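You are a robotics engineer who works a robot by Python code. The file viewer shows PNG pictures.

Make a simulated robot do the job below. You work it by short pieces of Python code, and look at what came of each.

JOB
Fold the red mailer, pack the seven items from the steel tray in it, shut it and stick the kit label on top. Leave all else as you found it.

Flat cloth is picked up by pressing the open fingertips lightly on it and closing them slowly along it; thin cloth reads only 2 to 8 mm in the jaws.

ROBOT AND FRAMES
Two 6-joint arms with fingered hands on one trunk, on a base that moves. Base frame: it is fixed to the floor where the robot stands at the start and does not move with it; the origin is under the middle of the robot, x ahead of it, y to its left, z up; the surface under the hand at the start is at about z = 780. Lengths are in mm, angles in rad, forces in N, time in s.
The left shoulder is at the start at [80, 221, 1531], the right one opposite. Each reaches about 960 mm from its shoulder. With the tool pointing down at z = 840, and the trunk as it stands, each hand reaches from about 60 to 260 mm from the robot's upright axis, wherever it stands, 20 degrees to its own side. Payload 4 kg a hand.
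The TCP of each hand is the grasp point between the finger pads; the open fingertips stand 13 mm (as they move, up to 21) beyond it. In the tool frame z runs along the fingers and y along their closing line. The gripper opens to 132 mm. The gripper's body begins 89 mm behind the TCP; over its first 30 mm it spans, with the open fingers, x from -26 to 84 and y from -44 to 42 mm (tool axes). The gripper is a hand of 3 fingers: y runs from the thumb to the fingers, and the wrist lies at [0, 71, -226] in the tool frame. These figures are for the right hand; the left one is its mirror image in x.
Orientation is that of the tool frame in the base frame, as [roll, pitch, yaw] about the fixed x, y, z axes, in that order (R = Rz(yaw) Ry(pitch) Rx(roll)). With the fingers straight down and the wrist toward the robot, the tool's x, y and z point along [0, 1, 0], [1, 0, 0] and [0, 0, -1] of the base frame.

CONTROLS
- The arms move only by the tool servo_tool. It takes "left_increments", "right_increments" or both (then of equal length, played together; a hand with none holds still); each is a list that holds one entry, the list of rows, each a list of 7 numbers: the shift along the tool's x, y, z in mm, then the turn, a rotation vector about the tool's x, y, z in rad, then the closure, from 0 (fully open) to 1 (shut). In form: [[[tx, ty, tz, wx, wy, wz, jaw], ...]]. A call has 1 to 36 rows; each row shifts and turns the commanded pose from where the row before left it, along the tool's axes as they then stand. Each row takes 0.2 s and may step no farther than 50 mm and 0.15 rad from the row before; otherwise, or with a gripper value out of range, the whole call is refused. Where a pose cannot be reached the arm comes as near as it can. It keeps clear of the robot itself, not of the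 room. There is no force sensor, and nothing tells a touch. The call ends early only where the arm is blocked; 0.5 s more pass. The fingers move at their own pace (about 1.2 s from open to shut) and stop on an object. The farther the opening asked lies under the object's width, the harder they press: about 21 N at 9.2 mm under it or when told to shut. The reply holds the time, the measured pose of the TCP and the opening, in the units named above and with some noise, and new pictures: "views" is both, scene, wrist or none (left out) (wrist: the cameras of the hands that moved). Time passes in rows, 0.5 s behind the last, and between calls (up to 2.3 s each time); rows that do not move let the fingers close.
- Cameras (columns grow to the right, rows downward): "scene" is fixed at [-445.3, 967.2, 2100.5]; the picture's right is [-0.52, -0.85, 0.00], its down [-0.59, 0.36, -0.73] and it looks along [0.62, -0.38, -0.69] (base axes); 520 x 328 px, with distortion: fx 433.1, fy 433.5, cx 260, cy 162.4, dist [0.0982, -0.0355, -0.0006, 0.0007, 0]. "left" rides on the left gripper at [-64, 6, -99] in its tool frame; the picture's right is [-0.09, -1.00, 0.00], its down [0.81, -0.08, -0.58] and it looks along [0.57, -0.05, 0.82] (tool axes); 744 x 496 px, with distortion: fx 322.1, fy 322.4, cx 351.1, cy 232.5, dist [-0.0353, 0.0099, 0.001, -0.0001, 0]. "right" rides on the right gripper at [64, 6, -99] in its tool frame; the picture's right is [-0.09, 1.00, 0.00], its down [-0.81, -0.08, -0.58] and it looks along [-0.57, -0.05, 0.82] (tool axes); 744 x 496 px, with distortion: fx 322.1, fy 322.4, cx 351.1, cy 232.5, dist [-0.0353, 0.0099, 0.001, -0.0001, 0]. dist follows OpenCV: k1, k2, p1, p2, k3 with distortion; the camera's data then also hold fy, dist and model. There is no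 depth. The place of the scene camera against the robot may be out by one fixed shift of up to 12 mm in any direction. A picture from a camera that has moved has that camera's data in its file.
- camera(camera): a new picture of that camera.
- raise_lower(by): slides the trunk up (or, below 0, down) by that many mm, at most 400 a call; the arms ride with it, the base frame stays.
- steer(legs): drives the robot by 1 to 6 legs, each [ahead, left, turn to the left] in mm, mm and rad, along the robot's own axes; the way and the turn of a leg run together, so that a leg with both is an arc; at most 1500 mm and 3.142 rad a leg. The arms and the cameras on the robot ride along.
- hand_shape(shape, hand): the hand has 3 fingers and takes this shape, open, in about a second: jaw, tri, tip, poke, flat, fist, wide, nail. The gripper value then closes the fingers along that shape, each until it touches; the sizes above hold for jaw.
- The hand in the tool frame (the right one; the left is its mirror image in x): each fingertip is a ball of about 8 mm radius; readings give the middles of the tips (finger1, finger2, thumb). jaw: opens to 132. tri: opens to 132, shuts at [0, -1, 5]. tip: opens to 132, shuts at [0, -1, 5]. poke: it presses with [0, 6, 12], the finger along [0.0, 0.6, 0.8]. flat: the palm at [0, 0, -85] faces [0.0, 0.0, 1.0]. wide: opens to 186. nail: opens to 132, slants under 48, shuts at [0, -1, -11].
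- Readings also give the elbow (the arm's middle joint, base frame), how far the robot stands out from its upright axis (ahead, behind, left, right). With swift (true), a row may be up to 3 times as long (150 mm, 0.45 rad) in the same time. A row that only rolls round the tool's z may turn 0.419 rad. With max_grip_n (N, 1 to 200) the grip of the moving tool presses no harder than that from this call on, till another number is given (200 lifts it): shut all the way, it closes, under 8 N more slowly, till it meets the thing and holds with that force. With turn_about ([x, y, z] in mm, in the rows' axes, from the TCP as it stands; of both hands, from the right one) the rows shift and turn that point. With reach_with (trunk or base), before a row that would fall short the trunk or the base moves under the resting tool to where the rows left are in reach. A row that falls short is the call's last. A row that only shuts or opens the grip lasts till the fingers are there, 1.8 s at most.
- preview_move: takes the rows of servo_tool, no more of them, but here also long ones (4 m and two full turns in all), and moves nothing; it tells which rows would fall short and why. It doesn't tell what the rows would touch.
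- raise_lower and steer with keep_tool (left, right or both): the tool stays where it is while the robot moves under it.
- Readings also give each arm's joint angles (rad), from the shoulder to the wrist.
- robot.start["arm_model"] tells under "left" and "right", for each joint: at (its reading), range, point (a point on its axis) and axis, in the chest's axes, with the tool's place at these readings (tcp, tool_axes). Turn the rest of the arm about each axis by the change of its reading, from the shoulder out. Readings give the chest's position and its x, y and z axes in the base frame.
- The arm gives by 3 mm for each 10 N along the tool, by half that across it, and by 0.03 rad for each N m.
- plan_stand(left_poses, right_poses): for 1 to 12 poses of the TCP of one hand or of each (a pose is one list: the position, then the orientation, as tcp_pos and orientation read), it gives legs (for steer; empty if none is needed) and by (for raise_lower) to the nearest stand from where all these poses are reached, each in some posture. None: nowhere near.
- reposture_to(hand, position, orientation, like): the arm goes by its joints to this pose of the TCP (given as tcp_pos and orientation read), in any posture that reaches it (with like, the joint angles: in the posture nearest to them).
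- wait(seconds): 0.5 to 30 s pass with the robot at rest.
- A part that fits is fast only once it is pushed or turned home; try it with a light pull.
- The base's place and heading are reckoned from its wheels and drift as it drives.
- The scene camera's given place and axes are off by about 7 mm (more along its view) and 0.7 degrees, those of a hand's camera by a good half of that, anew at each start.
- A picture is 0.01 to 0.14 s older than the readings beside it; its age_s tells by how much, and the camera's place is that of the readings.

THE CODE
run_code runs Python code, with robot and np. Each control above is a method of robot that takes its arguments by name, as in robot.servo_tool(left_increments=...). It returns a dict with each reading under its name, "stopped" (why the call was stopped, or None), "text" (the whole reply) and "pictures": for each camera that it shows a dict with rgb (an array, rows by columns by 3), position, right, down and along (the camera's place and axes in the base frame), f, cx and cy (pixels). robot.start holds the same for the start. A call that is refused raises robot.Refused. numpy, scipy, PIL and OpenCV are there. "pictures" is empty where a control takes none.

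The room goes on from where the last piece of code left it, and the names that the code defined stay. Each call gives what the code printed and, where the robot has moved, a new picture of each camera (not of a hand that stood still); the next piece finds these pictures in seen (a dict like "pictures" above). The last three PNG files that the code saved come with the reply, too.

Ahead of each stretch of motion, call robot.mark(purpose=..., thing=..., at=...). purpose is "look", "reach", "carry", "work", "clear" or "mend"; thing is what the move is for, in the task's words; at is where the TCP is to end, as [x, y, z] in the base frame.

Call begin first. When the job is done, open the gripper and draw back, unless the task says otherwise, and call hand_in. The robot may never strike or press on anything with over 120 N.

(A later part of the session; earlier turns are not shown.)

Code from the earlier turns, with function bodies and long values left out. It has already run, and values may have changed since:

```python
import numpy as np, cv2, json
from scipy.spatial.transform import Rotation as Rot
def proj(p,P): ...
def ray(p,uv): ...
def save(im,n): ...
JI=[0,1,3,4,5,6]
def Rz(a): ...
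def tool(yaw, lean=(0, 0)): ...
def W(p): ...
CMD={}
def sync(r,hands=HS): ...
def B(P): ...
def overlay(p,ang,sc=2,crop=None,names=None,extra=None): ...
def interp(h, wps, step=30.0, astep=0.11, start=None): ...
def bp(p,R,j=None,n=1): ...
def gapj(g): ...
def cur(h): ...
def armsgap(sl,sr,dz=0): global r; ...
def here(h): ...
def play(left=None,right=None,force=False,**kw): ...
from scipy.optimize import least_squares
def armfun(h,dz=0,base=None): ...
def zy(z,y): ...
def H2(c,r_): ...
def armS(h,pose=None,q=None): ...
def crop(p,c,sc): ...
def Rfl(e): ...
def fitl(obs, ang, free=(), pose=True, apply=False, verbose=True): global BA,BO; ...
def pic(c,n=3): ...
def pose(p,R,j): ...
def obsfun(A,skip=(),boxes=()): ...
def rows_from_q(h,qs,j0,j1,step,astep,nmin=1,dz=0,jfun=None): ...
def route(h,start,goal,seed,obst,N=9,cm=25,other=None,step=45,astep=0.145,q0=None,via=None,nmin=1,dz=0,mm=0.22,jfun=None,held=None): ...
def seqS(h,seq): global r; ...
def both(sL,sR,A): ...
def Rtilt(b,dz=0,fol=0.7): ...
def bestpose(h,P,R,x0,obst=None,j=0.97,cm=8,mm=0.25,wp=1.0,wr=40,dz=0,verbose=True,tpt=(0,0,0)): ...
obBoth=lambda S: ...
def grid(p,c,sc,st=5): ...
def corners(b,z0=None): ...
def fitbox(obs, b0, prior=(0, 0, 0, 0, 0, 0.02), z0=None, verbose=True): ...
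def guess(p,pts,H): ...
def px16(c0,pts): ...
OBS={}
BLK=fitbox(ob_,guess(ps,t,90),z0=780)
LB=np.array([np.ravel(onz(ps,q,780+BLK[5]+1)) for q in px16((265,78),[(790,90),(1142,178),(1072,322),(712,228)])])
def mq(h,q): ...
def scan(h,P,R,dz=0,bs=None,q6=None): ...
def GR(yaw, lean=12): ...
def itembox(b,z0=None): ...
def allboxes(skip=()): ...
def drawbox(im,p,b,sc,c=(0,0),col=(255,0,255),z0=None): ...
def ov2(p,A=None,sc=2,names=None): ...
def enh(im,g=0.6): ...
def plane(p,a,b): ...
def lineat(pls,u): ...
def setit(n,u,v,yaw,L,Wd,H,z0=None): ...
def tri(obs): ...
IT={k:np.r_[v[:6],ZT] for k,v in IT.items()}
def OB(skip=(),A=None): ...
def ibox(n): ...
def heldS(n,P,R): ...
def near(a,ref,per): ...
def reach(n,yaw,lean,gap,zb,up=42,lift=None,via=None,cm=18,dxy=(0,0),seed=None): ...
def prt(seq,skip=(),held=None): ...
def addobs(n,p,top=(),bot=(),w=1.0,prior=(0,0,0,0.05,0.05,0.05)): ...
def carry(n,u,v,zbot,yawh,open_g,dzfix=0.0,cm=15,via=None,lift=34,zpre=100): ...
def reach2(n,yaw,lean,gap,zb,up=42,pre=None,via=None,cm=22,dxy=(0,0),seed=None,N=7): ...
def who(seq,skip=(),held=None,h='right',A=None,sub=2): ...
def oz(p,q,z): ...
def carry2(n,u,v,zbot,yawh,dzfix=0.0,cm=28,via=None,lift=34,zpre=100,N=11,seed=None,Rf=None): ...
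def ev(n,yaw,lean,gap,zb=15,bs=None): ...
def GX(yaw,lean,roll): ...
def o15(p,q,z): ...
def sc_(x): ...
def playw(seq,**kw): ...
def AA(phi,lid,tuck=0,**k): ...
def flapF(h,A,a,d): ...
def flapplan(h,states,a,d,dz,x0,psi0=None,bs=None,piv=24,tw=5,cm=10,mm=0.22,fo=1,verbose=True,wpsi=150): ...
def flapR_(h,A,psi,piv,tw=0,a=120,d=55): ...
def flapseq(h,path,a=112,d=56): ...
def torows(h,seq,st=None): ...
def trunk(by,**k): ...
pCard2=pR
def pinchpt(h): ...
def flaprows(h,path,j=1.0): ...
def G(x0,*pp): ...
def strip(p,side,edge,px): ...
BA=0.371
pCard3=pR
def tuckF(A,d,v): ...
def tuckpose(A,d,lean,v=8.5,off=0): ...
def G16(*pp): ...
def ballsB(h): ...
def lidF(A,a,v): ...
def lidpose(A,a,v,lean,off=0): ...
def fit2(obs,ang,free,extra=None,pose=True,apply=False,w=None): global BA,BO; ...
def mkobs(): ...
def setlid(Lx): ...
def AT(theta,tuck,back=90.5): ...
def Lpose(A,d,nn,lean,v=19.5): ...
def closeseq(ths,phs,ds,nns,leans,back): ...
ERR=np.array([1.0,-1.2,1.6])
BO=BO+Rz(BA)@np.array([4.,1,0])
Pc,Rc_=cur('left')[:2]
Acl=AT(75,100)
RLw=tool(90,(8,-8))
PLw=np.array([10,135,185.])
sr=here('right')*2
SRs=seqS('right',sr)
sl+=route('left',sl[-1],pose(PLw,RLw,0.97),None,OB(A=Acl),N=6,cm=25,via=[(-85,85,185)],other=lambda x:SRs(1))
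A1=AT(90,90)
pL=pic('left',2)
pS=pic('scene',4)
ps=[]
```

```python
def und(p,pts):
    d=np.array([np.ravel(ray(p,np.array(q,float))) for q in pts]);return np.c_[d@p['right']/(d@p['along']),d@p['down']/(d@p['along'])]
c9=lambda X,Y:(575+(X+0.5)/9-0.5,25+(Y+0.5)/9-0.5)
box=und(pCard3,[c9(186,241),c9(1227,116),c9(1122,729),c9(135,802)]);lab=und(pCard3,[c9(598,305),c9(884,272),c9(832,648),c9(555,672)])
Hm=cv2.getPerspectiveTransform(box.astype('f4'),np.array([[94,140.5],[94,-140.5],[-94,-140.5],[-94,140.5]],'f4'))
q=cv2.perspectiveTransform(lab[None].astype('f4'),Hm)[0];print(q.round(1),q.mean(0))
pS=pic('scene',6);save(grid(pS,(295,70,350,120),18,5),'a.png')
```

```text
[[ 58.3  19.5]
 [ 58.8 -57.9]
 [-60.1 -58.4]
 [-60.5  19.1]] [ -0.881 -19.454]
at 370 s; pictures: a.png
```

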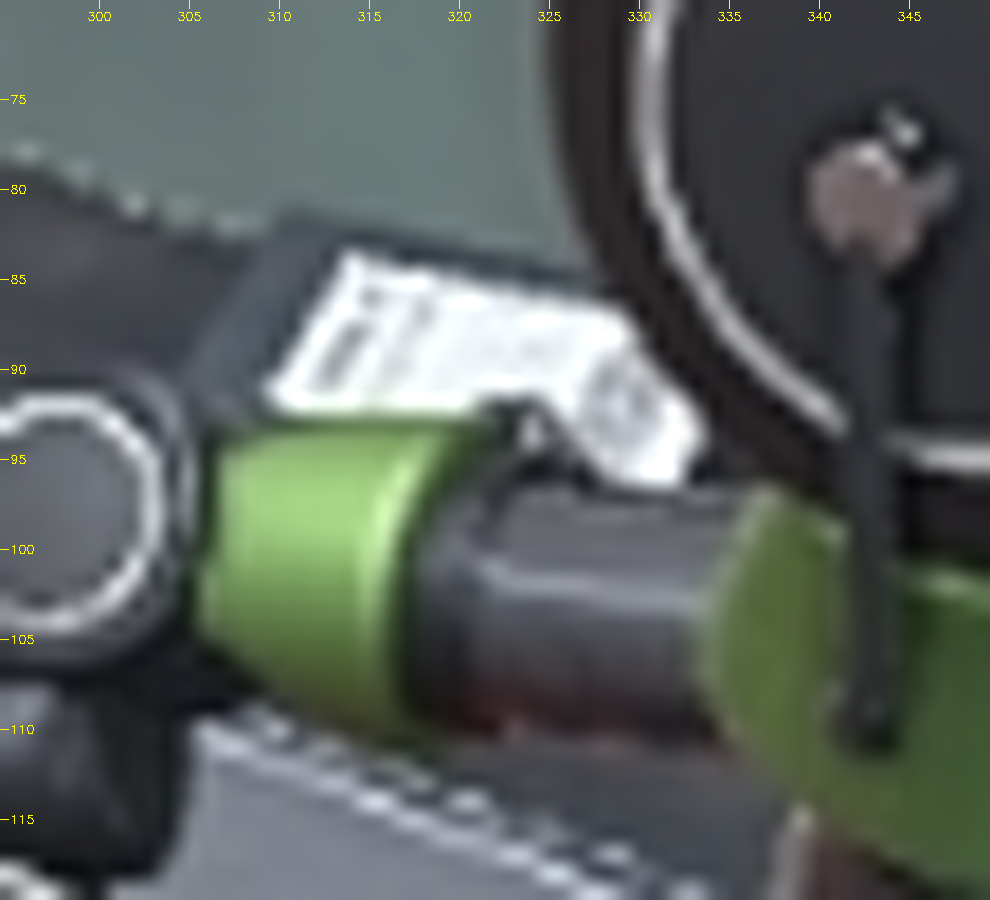

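```python
save(crop(pCard2,(385,75,480,178),9),'a.png')
def RL(head,al,rollz=0):
    h=np.radians(head);a=np.radians(al);return zy([np.cos(h)*np.cos(a),np.sin(h)*np.cos(a),-np.sin(a)],[0,0,1])
def best2(h,P,R,dz,bs=None):
    f,inv=armfun(h,dz,bs);out=[]
    for s in ([0.5,0.2,0,1.3,0.3,-1.0,-0.3],[0,0,0,1.7,0,-1,0],[0.5,0.2,0,1.3,0.8,-1.2,-1.0],[0,0,0,1.7,-0.5,-1,1.0]):
        q,e=inv(np.array(P,float),R,s)
        if e<2e-3 and q[5]<0: out.append((mq(h,q),q))
    return max(out,key=lambda x:x[0]) if out else (-1,np.zeros(7))
for al in (15,28,38):
  for dh in (0,20):
    for dz in (0,-100,-200):
        m1,q1=best2('right',[53,-590,73],RL(9+dh,al),dz);m2,q2=best2('right',[-44,-19,120],RL(dh,al),dz)
        print(al,dh,dz,'pick %.2f'%m1,q1[JI].round(2),'place %.2f'%m2,q2[JI].round(2))
```

```text
15 0 0 pick -1.00 [0. 0. 0. 0. 0. 0.] place 0.80 [-0.77 -0.3   1.43 -0.59 -0.74  1.08]
15 0 -100 pick -1.00 [0. 0. 0. 0. 0. 0.] place 0.70 [-0.77 -0.4   1.82 -0.46 -0.99  0.89]
15 0 -200 pick 0.73 [ 0.99  0.44  1.03  0.59 -1.28 -1.32] place 0.43 [-0.76 -0.43  2.14 -0.41 -1.25  0.75]
15 20 0 pick -1.00 [0. 0. 0. 0. 0. 0.] place 0.74 [-0.46 -0.36  1.48 -0.06 -0.51  0.1 ]
15 20 -100 pick -1.00 [0. 0. 0. 0. 0. 0.] place 0.63 [-0.45 -0.47  1.87 -0.04 -0.79  0.08]
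15 20 -200 pick 0.18 [ 1.02  0.78  0.43  0.64 -1.28 -1.78] place 0.38 [-0.45 -0.51  2.18 -0.03 -1.07  0.06]
28 0 0 pick -1.00 [0. 0. 0. 0. 0. 0.] place 0.82 [-0.68 -0.28  1.56 -0.27 -0.98  0.74]
28 0 -100 pick 0.35 [ 0.94  0.59  0.6   0.4  -1.06 -1.32] place 0.65 [-0.68 -0.35  1.91 -0.23 -1.25  0.66]
28 0 -200 pick 0.58 [ 0.93  0.46  1.12  0.35 -1.42 -1.17] place 0.37 [-0.68 -0.35  2.2  -0.22 -1.54  0.6 ]
28 20 0 pick -1.00 [0. 0. 0. 0. 0. 0.] place 0.77 [-0.45 -0.33  1.6  -0.02 -0.88  0.06]
28 20 -100 pick -1.00 [0. 0. 0. 0. 0. 0.] place 0.62 [-0.45 -0.4   1.95 -0.02 -1.16  0.05]
28 20 -200 pick 0.50 [ 0.96  0.68  0.75  0.39 -1.42 -1.57] place 0.33 [-0.45 -0.4   2.24 -0.02 -1.46  0.05]
38 0 0 pick -1.00 [0. 0. 0. 0. 0. 0.] place 0.82 [-0.61 -0.24  1.61 -0.12 -1.19  0.59]
38 0 -100 pick 0.43 [ 0.88  0.59  0.68  0.2  -1.18 -1.16] place 0.53 [-0.61 -0.29  1.94 -0.11 -1.48  0.56]
38 0 -200 pick 0.47 [ 0.88  0.5   1.13  0.18 -1.54 -1.09] place 0.23 [-0.61 -0.25  2.21 -0.11 -1.77  0.52]
38 20 0 pick -1.00 [0. 0. 0. 0. 0. 0.] place 0.82 [-0.44 -0.28  1.64 -0.01 -1.15  0.04]
38 20 -100 pick -1.00 [0. 0. 0. 0. 0. 0.] place 0.57 [-0.44 -0.33  1.97 -0.01 -1.44  0.04]
38 20 -200 pick 0.51 [ 0.91  0.67  0.85  0.21 -1.5  -1.48] place 0.27 [-0.44 -0.29  2.24 -0.01 -1.74  0.04]
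at 370 s; pictures: a.png
```

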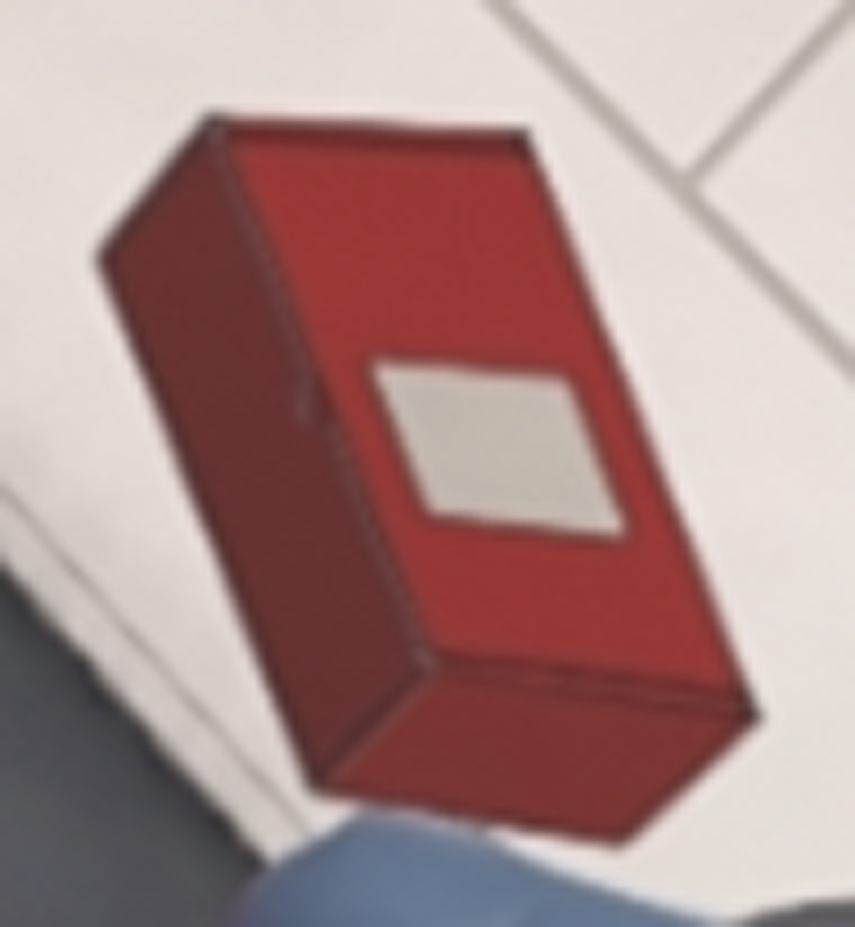

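```python
Pc,Rc_=cur('right')[:2]
robot.mark(purpose='work',thing='lid of the red mailer',at=W(Pc+[0,0,-4]).round().tolist())
r=play(right=interp('right',[bp(Pc+[0,0,-4],Rc_,0.97)]))
pL1=pic('left',2)
robot.mark(purpose='clear',thing='lid of the red mailer',at=W(Pc+[-4,-40,42]).round().tolist())
r=play(right=interp('right',[bp(Pc+[0,-2,14],Rc_,0.97),bp(Pc+[-4,-40,42],Rc_,0.9)],step=48))
pL=pic('left',3);pR=pic('right',2);pS=pic('scene',4)
save(np.vstack([crop(pL1,(290,0,744,310),2.5),crop(pL,(290,0,744,310),2.5)]),'b.png');save(crop(pS,(225,115,335,215),9),'c.png')
```

```text
right rows 1 min margin 0.64 at 0 end 0.64 q [-0.12  0.06  0.    1.31  0.71 -1.37  1.49]
t 370.1 stopped None chest [170.2, 85.9, 1574.9] base [171.3, 84.8, 0.368]
right box [-24.4 -66.   97.6] err [0.5 0.8 7.6] rerr [ 0.004 -0.004 -0.004] gap 4.0 marg [1.74 1.2  1.22 2.15 0.63 1.49]
   tips tool [[12.7, 10.5, 4.6], [-11.8, 9.7, 5.7], [0.0, -9.8, 3.6]] box [[-11.7, -76.5, 93.0], [-36.2, -75.6, 91.8], [-24.4, -56.2, 94.0]]
right rows 2 min margin 0.47 at 1 end 0.47 q [-0.02  0.02  0.    1.48  0.7  -1.54  1.51]
t 371.1 stopped None chest [171.1, 86.0, 1574.5] base [171.3, 84.8, 0.368]
right box [ -28.1 -104.2  137.6] err [0.8 2.6 1.6] rerr [ 0.004  0.003 -0.003] gap 12.9 marg [1.84 1.16 1.05 2.16 0.46 1.48]
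   tips tool [[12.8, 14.7, 6.8], [-12.6, 14.2, 5.2], [-0.4, -16.2, 3.8]] box [[-15.3, -118.9, 130.7], [-40.7, -118.3, 132.3], [-28.4, -88.0, 133.9]]
at 371 s; pictures: scene, right, b.png, c.png
```

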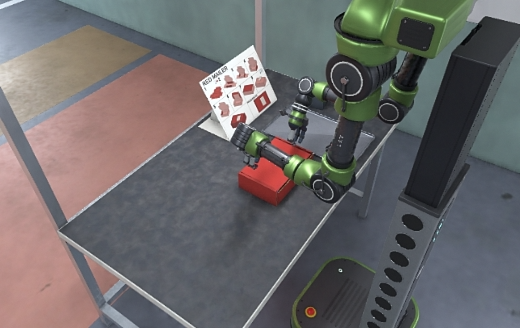

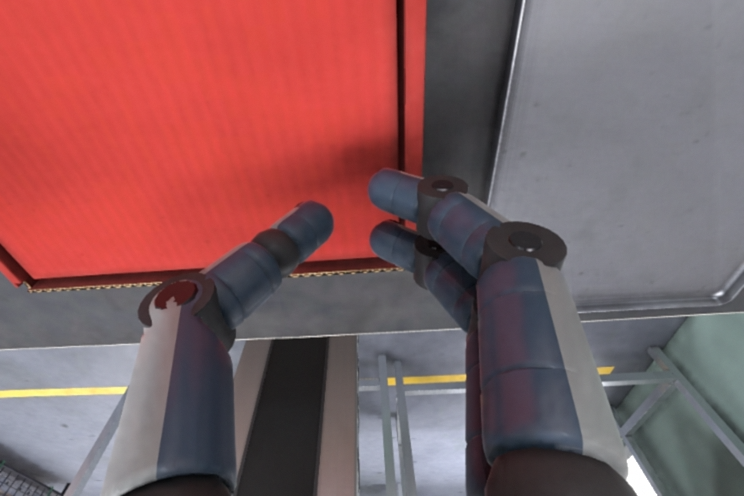

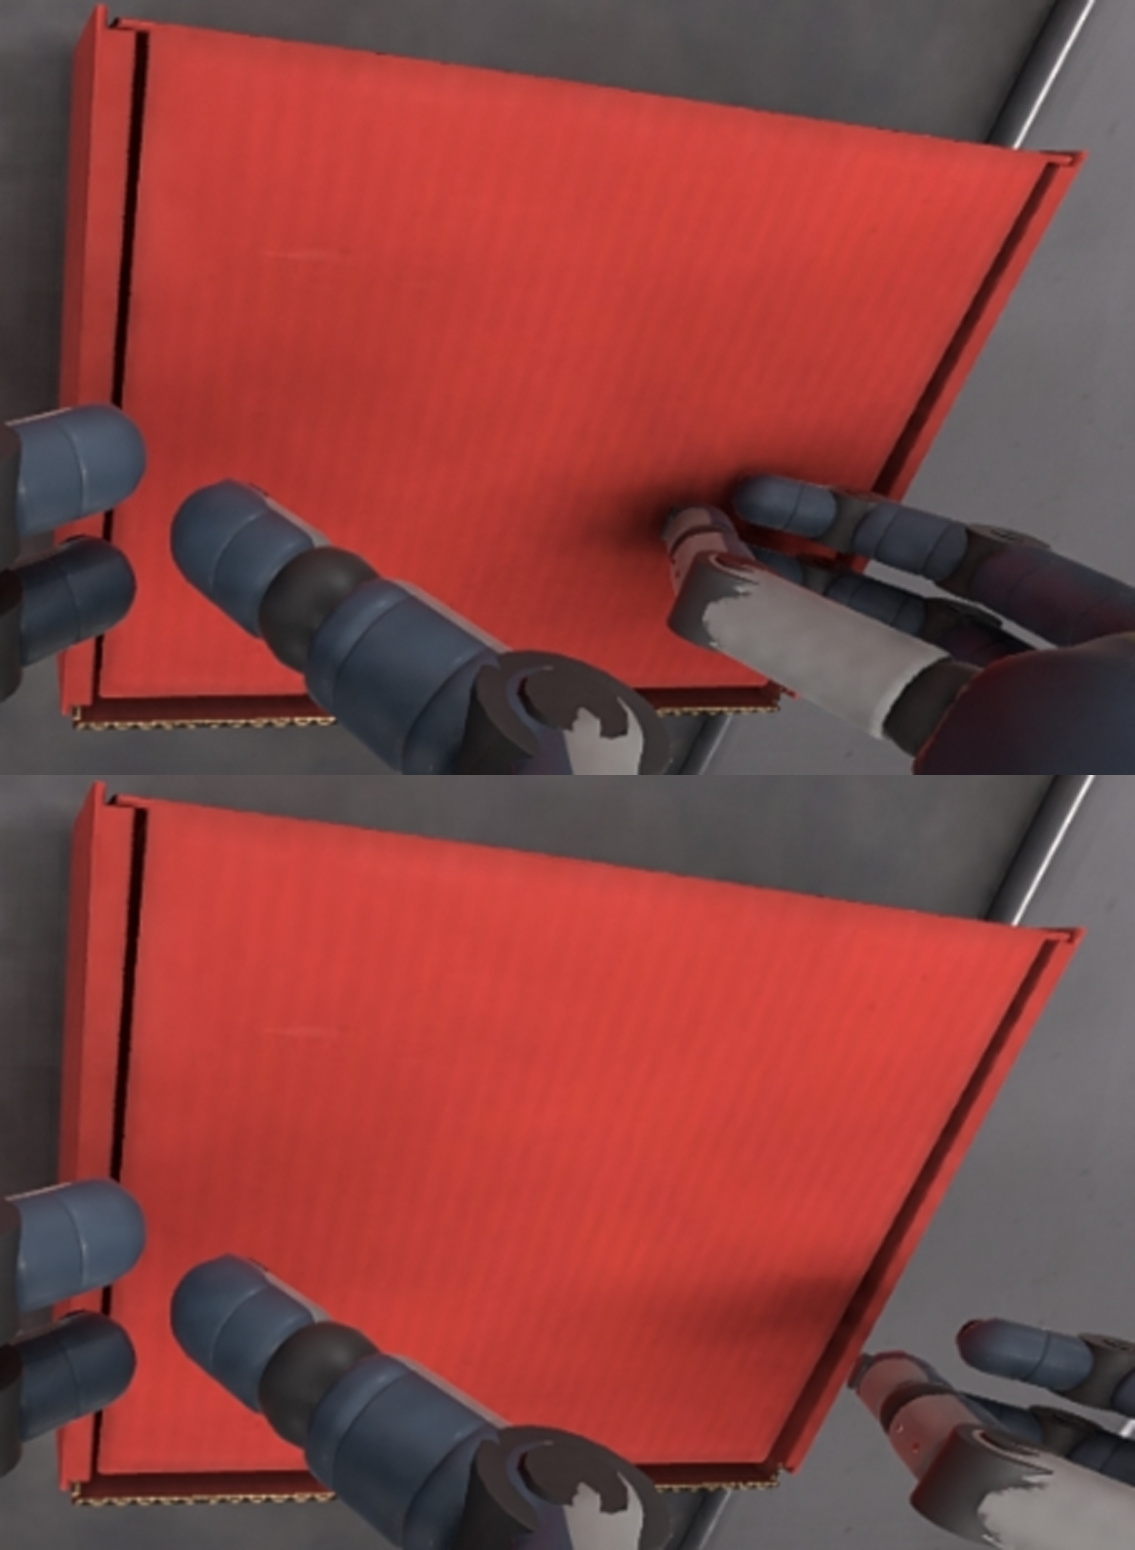

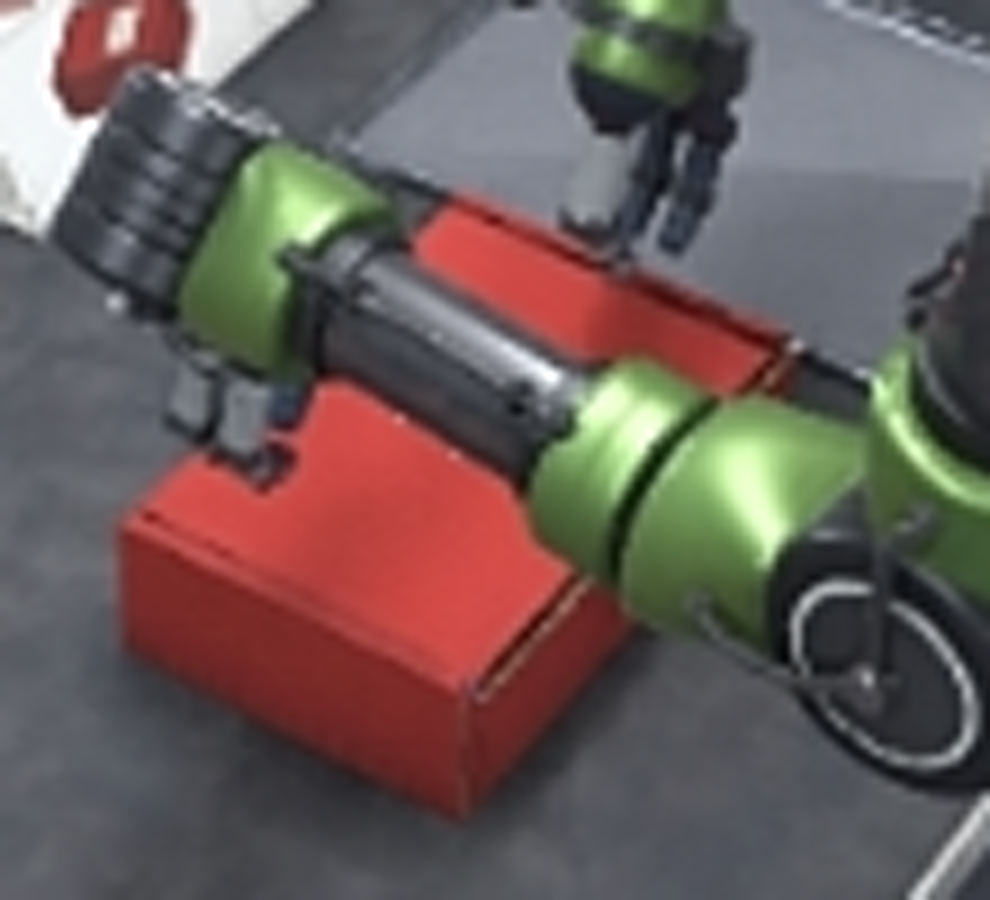

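```python
ACL=AT(90.3,88);ACL['front']=85.5;AC=ACL
for dz in (-150,-180):
    print(dz,[round(float(best2('right',P_,R_,dz)[0]),2) for P_,R_ in(([53,-590,73],RL(9,20)),([0,-598,95],RL(9,20)),([53,-590,130],RL(9,20)),([-44,-19,140],RL(0,30)),([-44,-19,108],RL(0,30)))],
      round(float(scan('left',[20,-19,98],tool(90,(0,0)),dz)[0]),2),round(float(scan('left',*cur('left')[:2],dz)[0]),2),round(float(scan('right',*cur('right')[:2],dz)[0]),2))
save(grid(pS,(295,70,350,120),18,5),'a.png');print(proj(pS,np.array(LB)).round(1))
```

```text
-150 [0.61, 0.68, 0.65, 0.45, 0.54] 0.58 0.29 0.13
-180 [0.73, 0.59, 0.57, 0.37, 0.45] 0.51 0.23 0.07
[[313.9  83.1]
 [335.9  88.6]
 [331.5  97.6]
 [309.   91.7]]
at 371 s; pictures: a.png
```

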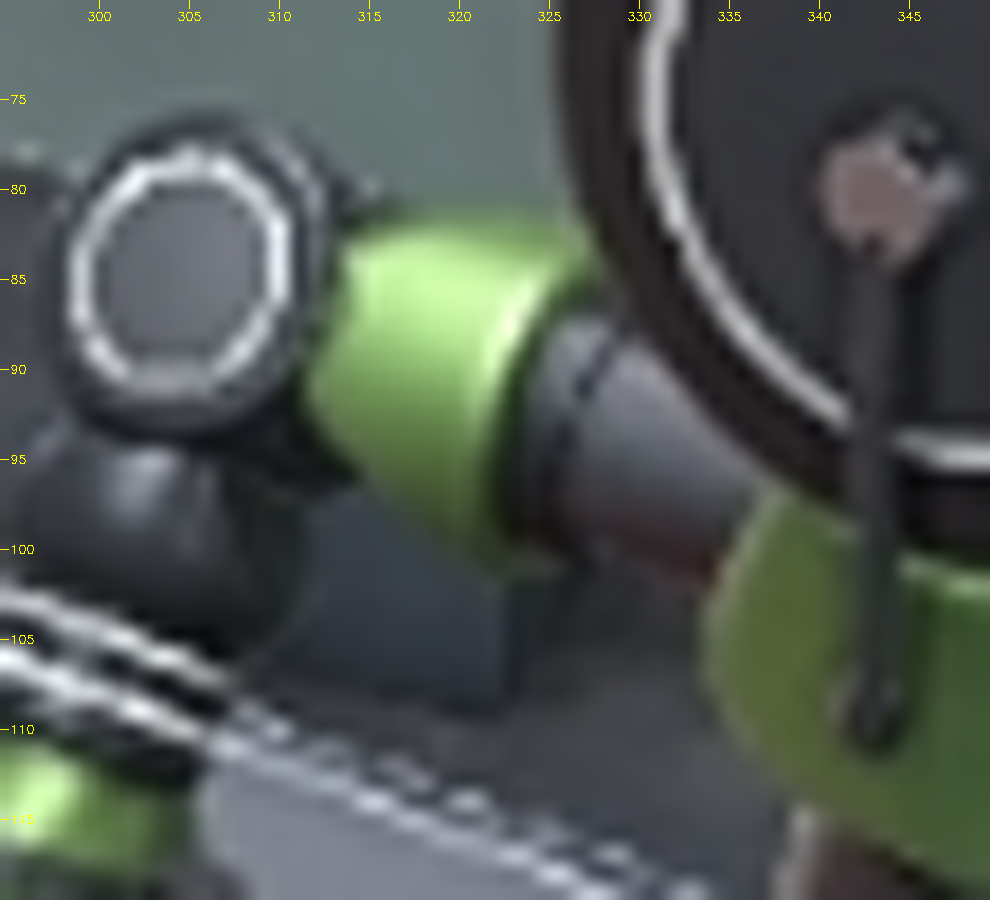

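```python
robot.mark(purpose='reach',thing='kit label',at=W([53,-590,73]).round().tolist())
r=trunk(-145,keep_tool='both');sync(r)
CMD['right']=(CMD['right'][0]-[0,0,1.5],CMD['right'][1])
for n in list(IT): IT.pop(n)
Rp=RL(9,20);Ppre=np.array([53,-590,73.])+Rz(np.radians(9))@np.array([-56,0,14])
SL=armS('left')
rt=route('right',here('right')[0],pose(Ppre,Rp,gapj(40)),[0.99,0.4,0,1.0,0.5,-1.3,-1.2],OB(),N=9,cm=25,via=[(-30,-260,135),(-25,-450,110)],other=lambda x:SL,mm=0.2)
who(rt)
```

```text
trunk moved -145.2 None
t 373.8 stopped None chest [172.2, 88.2, 1429.3] base [171.3, 84.8, 0.368]
left box [ 10.8 134.1 185.5] err [ 0.8 -0.9  0.5] rerr [0.001 0.001 0.003] gap 5.0 marg [1.81 1.17 0.54 2.04 0.3  1.11]
   tips tool [[-12.0, 10.1, 4.3], [12.0, 9.9, 5.0], [0.7, -11.2, 3.7]] box [[23.3, 143.7, 181.6], [-0.3, 143.1, 177.6], [10.5, 122.5, 183.3]]
right box [ -27.9 -103.7  137.7] err [1.1 3.1 1.7] rerr [ 0.003  0.002 -0.003] gap 12.9 marg [1.84 1.18 0.65 2.12 0.14 1.2 ]
   tips tool [[12.8, 14.7, 6.8], [-12.6, 14.2, 5.2], [-0.4, -16.2, 3.8]] box [[-15.1, -118.5, 130.8], [-40.5, -117.9, 132.5], [-28.2, -87.5, 134.0]]
right 16 rows; margin 0.18 (row 0, joint 4) body 0.34 (row 3) low 48
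(-18,-138,130|28 outR-f200) (-11,-174,123|24 outR-th00) (-4,-211,117|35 outR-th00) (1,-247,110|60 outR-th10) (5,-283,105|83 rim-th00) (8,-318,100|100 rim-th00) (11,-352,96|120 rim-th12) (12,-385,93|123 blk-f201) (12,-416,90|93 blk-f200) (12,-446,88|67 blk-f200) (11,-474,87|46 blk-f200) (9,-501,86|35 blk-f200) (7,-527,86|34 blk-f200) (4,-552,86|40 blk-f200) (2,-576,86|46 blk-f100) (-2,-599,87|52 blk-f100)
at 374 s; pictures: scene
```

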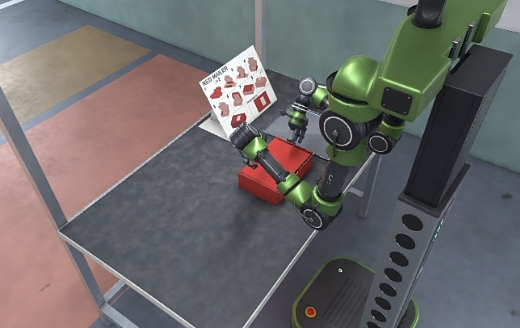

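```python
Lb=np.array([B(p) for p in LB]);setit('label',*Lb.mean(0)[:2],9,119,80,2,72)
Ppre=np.array([53,-590,73.])+Rz(np.radians(9))@np.array([-60,0,16])
rt=route('right',here('right')[0],pose(Ppre,Rp,gapj(40)),[0.99,0.4,0,1.0,0.5,-1.3,-1.2],OB(),N=11,cm=28,via=[(-30,-260,135),(-25,-450,110)],other=lambda x:SL,mm=0.2)
who(rt)
r=play(right=rt)
pR=pic('right',3);pS=pic('scene',6)
save(ov2(pR,None,2),'c.png');save(grid(pS,(295,70,350,120),18,5),'a.png')
```

```text
right 16 rows; margin 0.18 (row 0, joint 4) body 0.33 (row 4) low 50
(-19,-136,131|29 outR-f200) (-13,-171,125|26 outR-th00) (-8,-208,119|34 outR-th00) (-4,-244,113|59 outR-th10) (-1,-280,108|84 outR-th20) (1,-315,104|100 rim-th00) (3,-348,100|120 rim-th11) (3,-381,97|130 blk-f200) (3,-412,95|101 blk-f200) (1,-442,93|76 blk-f200) (0,-470,92|57 blk-f200) (-2,-498,91|37 label-f200) (-4,-525,90|26 label-f200) (-6,-551,89|26 label-f200) (-6,-576,88|27 label-th00) (-6,-599,89|32 label-th00)
right rows 16 min margin 0.18 at 0 end 0.70 q [ 1.08  0.4   0.    1.03  0.52 -1.31 -1.4 ]
t 377.8 stopped None chest [170.9, 86.2, 1429.8] base [171.3, 84.9, 0.368]
right box [  -4.9 -601.    94.1] err [ 1.4 -1.6  5.1] rerr [-0.003  0.003  0.003] gap 38.6 marg [0.79 1.54 1.03 2.35 0.68 1.61]
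   tips tool [[12.0, 27.6, 5.4], [-11.6, 28.2, 6.4], [0.4, -28.8, 4.5]] box [[7.6, -586.8, 118.1], [12.5, -609.9, 118.4], [-10.6, -601.5, 65.5]]
at 378 s; pictures: scene, right, c.png, a.png
```

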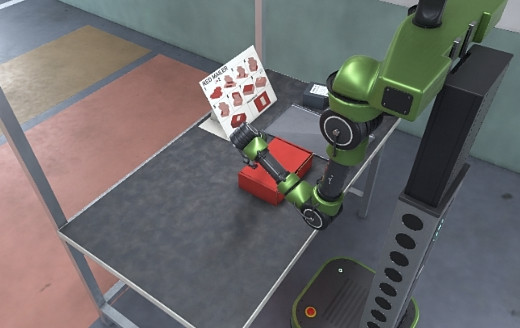

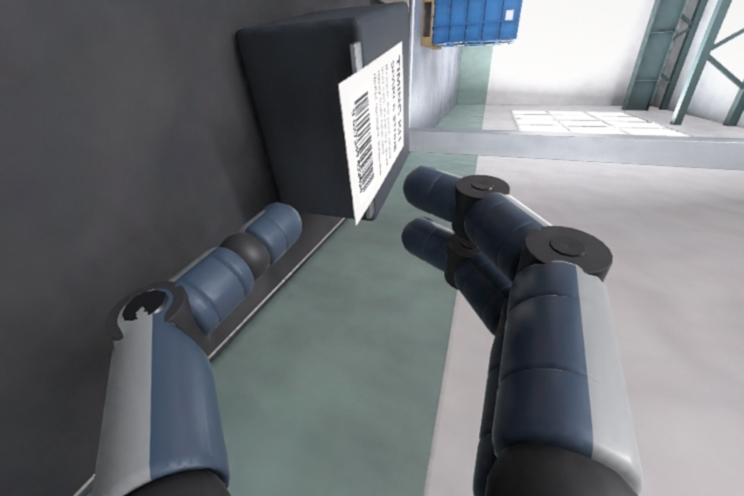

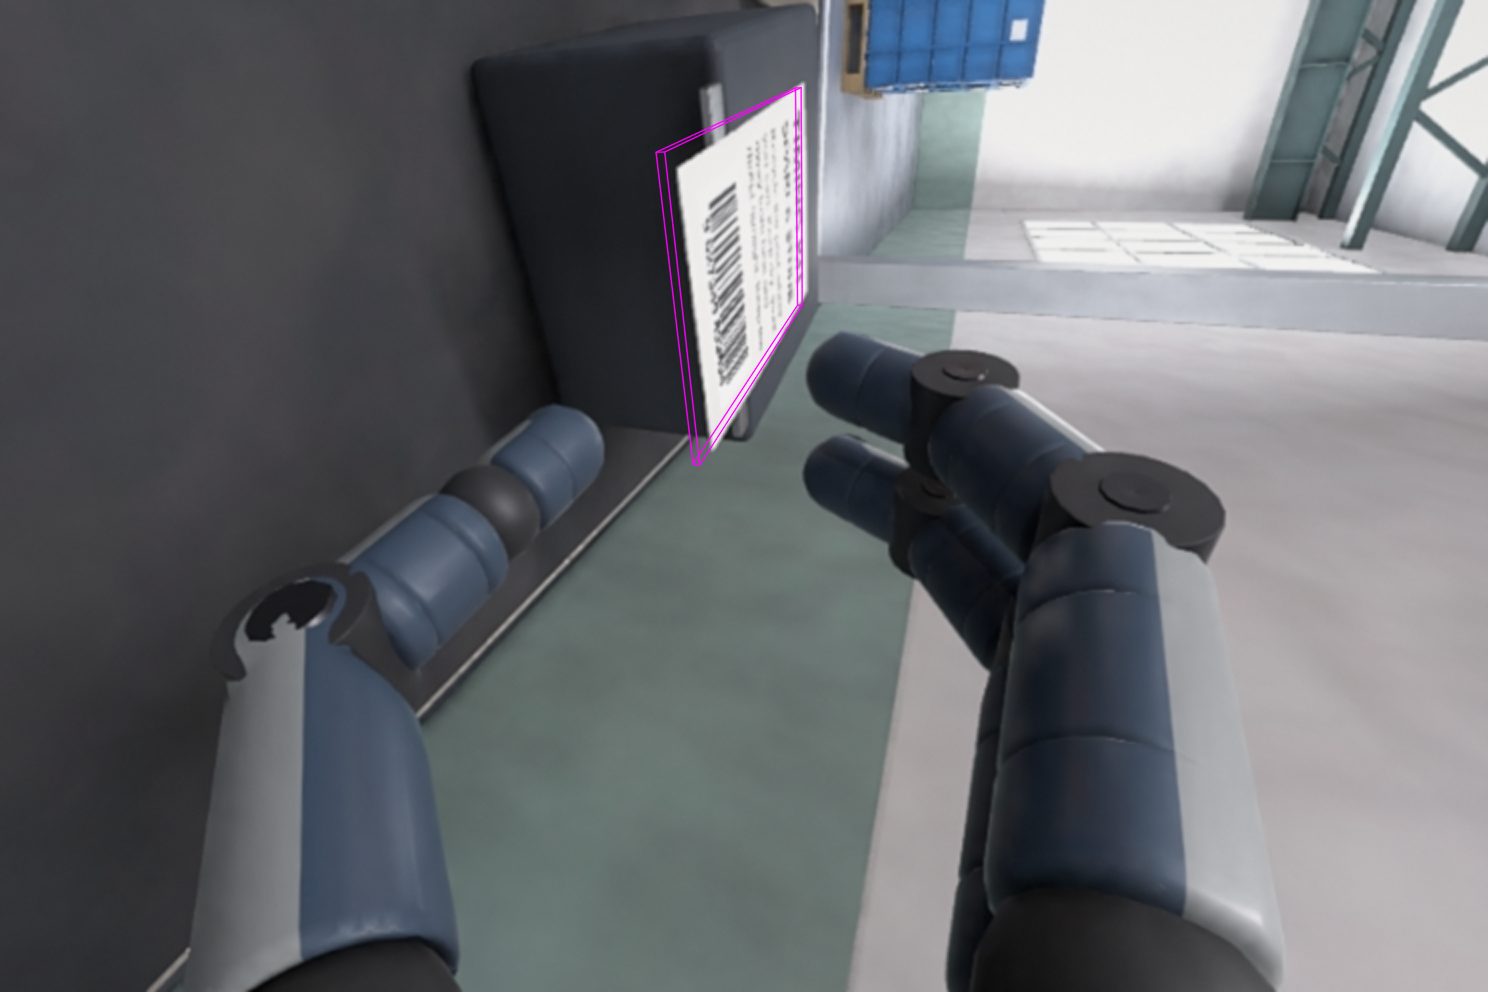

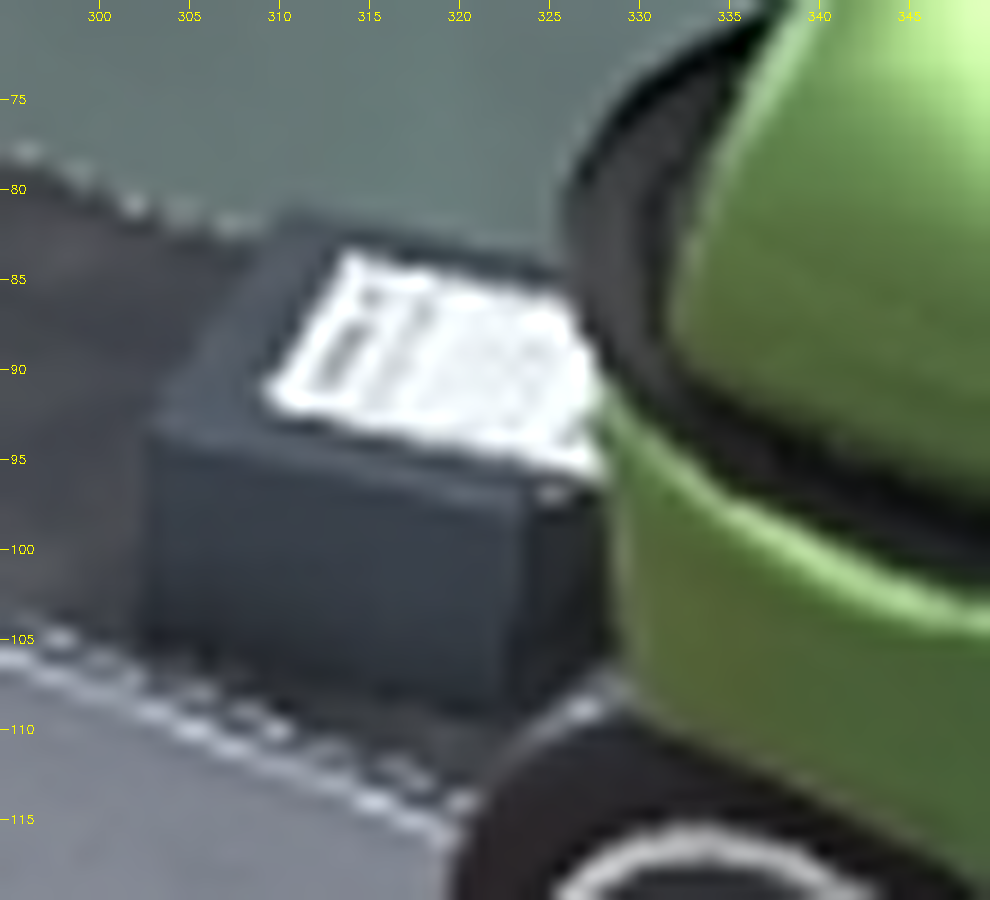

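```python
pLab1=pR
def labC(x):
    Rr=Rz(x[3])@Rot.from_rotvec([0,x[4],0]).as_matrix();L,Wd=x[5]/2,x[6]/2
    return np.array([W(x[:3]+Rr@np.array(c)) for c in[(-L,Wd,0),(-L,-Wd,0),(L,-Wd,0),(L,Wd,0)]])
px=np.array([H2(*q) for q in[(677,168),(712,452),(808,296),(806,84)]]);ps_=np.array([(331.5,97.6),(335.9,88.6),(313.8,83.3),(309.2,92.0)])
so=least_squares(lambda x:np.r_[(proj(pR,labC(x))-px).ravel(),(proj(pS,labC(x))-ps_).ravel()*1.0,(x[5]-119)*0.2,(x[6]-77.5)*0.2,x[4]*20],[95,-584,73,0.16,0,119,78]);xl=so.x
print(xl[:3].round(1),np.degrees(xl[3:5]).round(1),xl[5:].round(1),so.fun.round(1));print([B(p).round(1) for p in labC(xl)])
print('bar',[oz(pR,q,xl[2]-1) for q in[(712,86),(745,432)]],'block base',[oz(pR,q,0) for q in[(472,66),(560,420)]])
save(crop(pR,(300,20,430,240),5),'c.png')
```

```text
[  95.8 -582.9   76. ] [11.4 -0.7] [112.5  76.4] [ 0.1 -0.3 -0.4  0.6 -0.  -0.6 -0.1  0.2 -0.5 -1.1 -0.6 -0.3  0.1 -0.1 -0.  -0.9 -1.3 -0.2 -0.3]
[array([  33.1, -556.6,   75.3]), array([  48.2, -631.5,   75.3]), array([ 158.5, -609.2,   76.7]), array([ 143.4, -534.3,   76.7])]
bar [array([  56.3, -539.8,   75. ]), array([  80. , -638.2,   75. ])] block base [array([  65.2, -529.7,    0. ]), array([  83.9, -644.5,    0. ])]
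at 378 s; pictures: c.png
```

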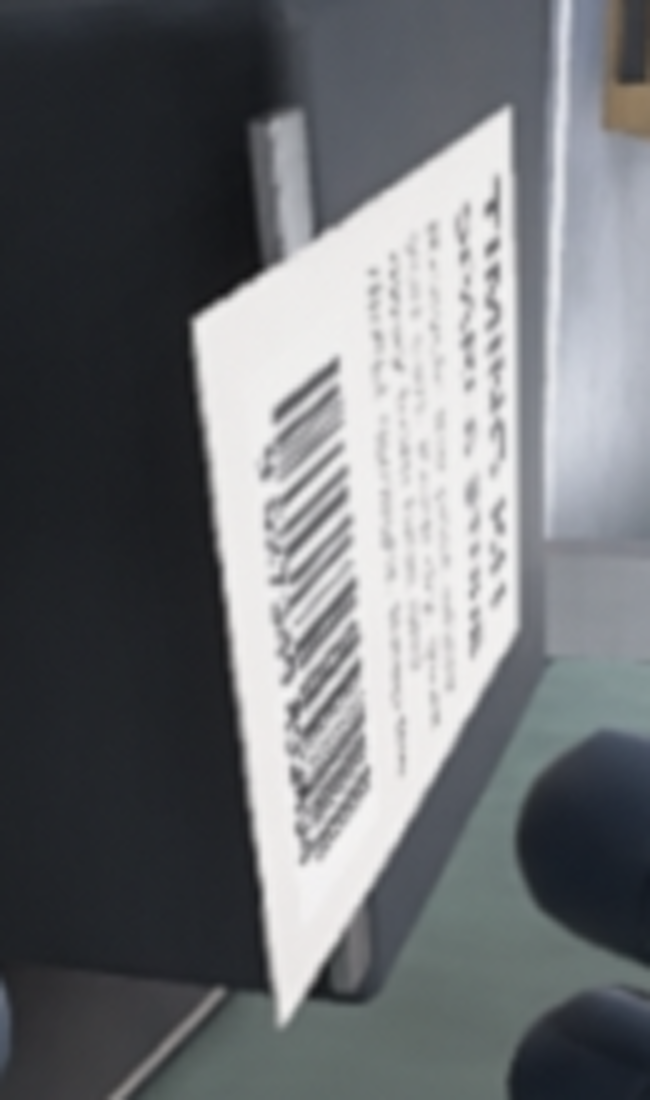

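```python
setit('label',xl[0],xl[1],11.4,113,76.4,1,75)
Rp=RL(11.4,17);ERR=np.array([1.2,-1.3,4.8]);hd=Rz(np.radians(11.4))
pp=np.array([40.6,-594,75.4])+hd@np.array([14,0,0]);P=pp-4.6*Rp[:,2]-ERR
sq=interp('right',[bp(P+hd@np.array([-26,0,4]),Rp,gapj(30)),bp(P+hd@np.array([-8,0,1]),Rp,gapj(22)),bp(P,Rp,gapj(20))],step=40)
r=play(right=sq,max_grip_n=200);print(pinchpt('right'),pp)
pR=pic('right',2);save(ov2(pR,None,2),'c.png')
```

```text
right rows 3 min margin 0.69 at 2 end 0.69 q [ 0.99  0.53  0.    0.73  0.6  -1.13 -1.47]
t 379.8 stopped None chest [171.4, 85.9, 1429.8] base [171.4, 84.9, 0.368]
right box [  52.2 -590.9   77.3] err [ 3.4 -0.1  5.4] rerr [-0.005 -0.     0.01 ] gap 19.4 marg [0.87 1.65 0.74 2.27 0.85 1.54]
   tips tool [[12.2, 17.6, 5.3], [-12.5, 17.5, 5.6], [0.3, -19.5, 3.9]] box [[59.7, -576.8, 92.5], [65.1, -600.9, 92.4], [50.2, -591.1, 57.5]]
[  56.307 -590.007   74.99 ] [  54.324 -591.233   75.4  ]
at 380 s; pictures: scene, right, c.png
```

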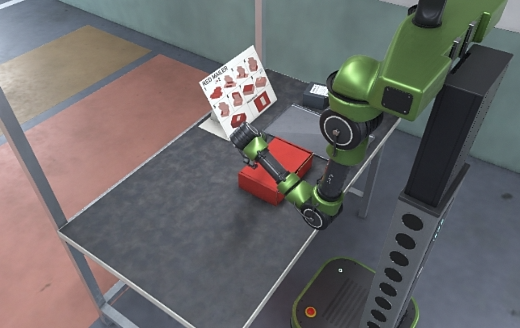

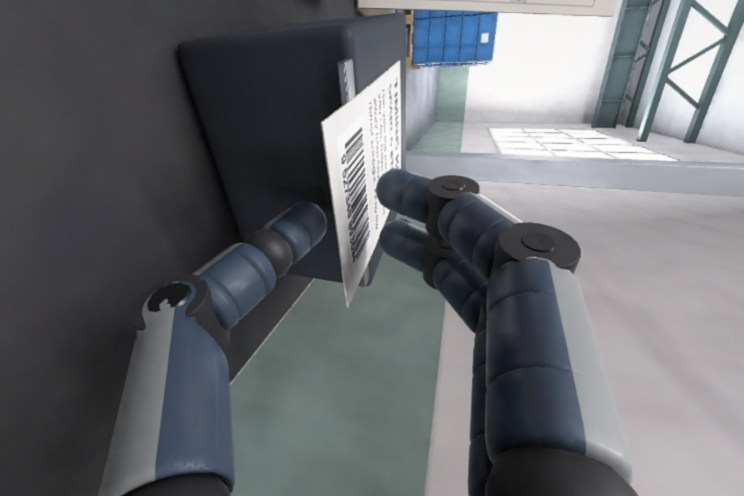

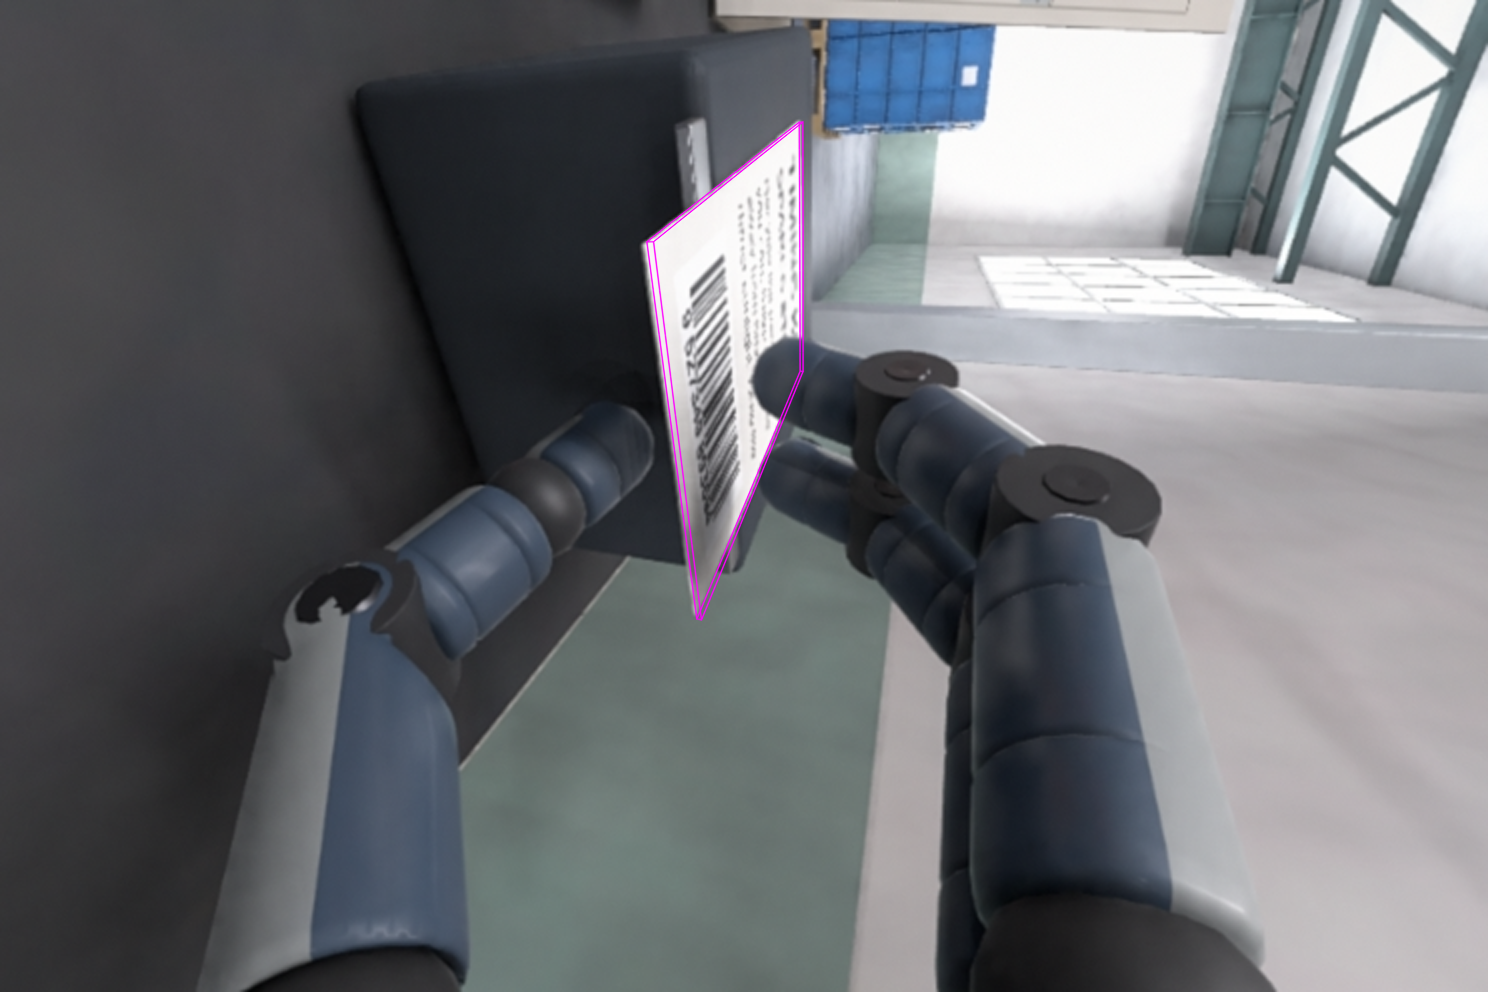

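```python
Pc,Rc_=cur('right')[:2]
r=play(right=[pose(Pc,Rc_,1.0)])
pR0=pic('right',2)
robot.mark(purpose='carry',thing='kit label',at=W([-48,-19,135]).round().tolist())
sq=interp('right',[bp(Pc+hd@np.array([-3,0,4]),Rc_,1.0),bp(Pc+hd@np.array([-10,0,14]),Rc_,1.0),bp(Pc+hd@np.array([-20,0,36]),Rc_,1.0)])
r=play(right=sq)
pR=pic('right',3);save(np.hstack([crop(pR0,(150,0,520,400),2),crop(pR,(150,0,520,400),2)]),'c.png')
```

```text
right rows 1 min margin 0.70 at 0 end 0.70 q [ 0.99  0.53  0.    0.73  0.6  -1.14 -1.47]
t 381.2 stopped None chest [171.1, 86.4, 1429.9] base [171.4, 84.9, 0.368]
right box [  53.3 -592.1   77.9] err [ 4.5 -1.3  6. ] rerr [-0.004 -0.003  0.006] gap 0.2 marg [0.87 1.65 0.74 2.26 0.85 1.54]
   tips tool [[11.8, 7.9, 5.4], [-12.4, 7.7, 5.5], [0.0, -5.8, 3.4]] box [[58.2, -579.0, 83.8], [63.1, -602.6, 83.7], [54.8, -591.8, 71.4]]
right rows 3 min margin 0.72 at 2 end 0.72 q [ 1.03  0.45  0.    0.97  0.57 -1.29 -1.41]
t 382.5 stopped None chest [172.5, 85.1, 1429.1] base [171.3, 84.8, 0.368]
right box [  30.6 -596.2  110.6] err [ 1.4 -1.4  2.7] rerr [-0.006  0.001  0.006] gap 0.2 marg [0.83 1.59 0.97 2.29 0.7  1.6 ]
   tips tool [[12.1, 4.6, 2.7], [-12.5, 5.2, 5.4], [0.3, -2.4, 1.3]] box [[32.0, -583.5, 114.1], [39.7, -607.1, 114.0], [31.1, -595.8, 107.9]]
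at 382 s; pictures: scene, right, c.png
```

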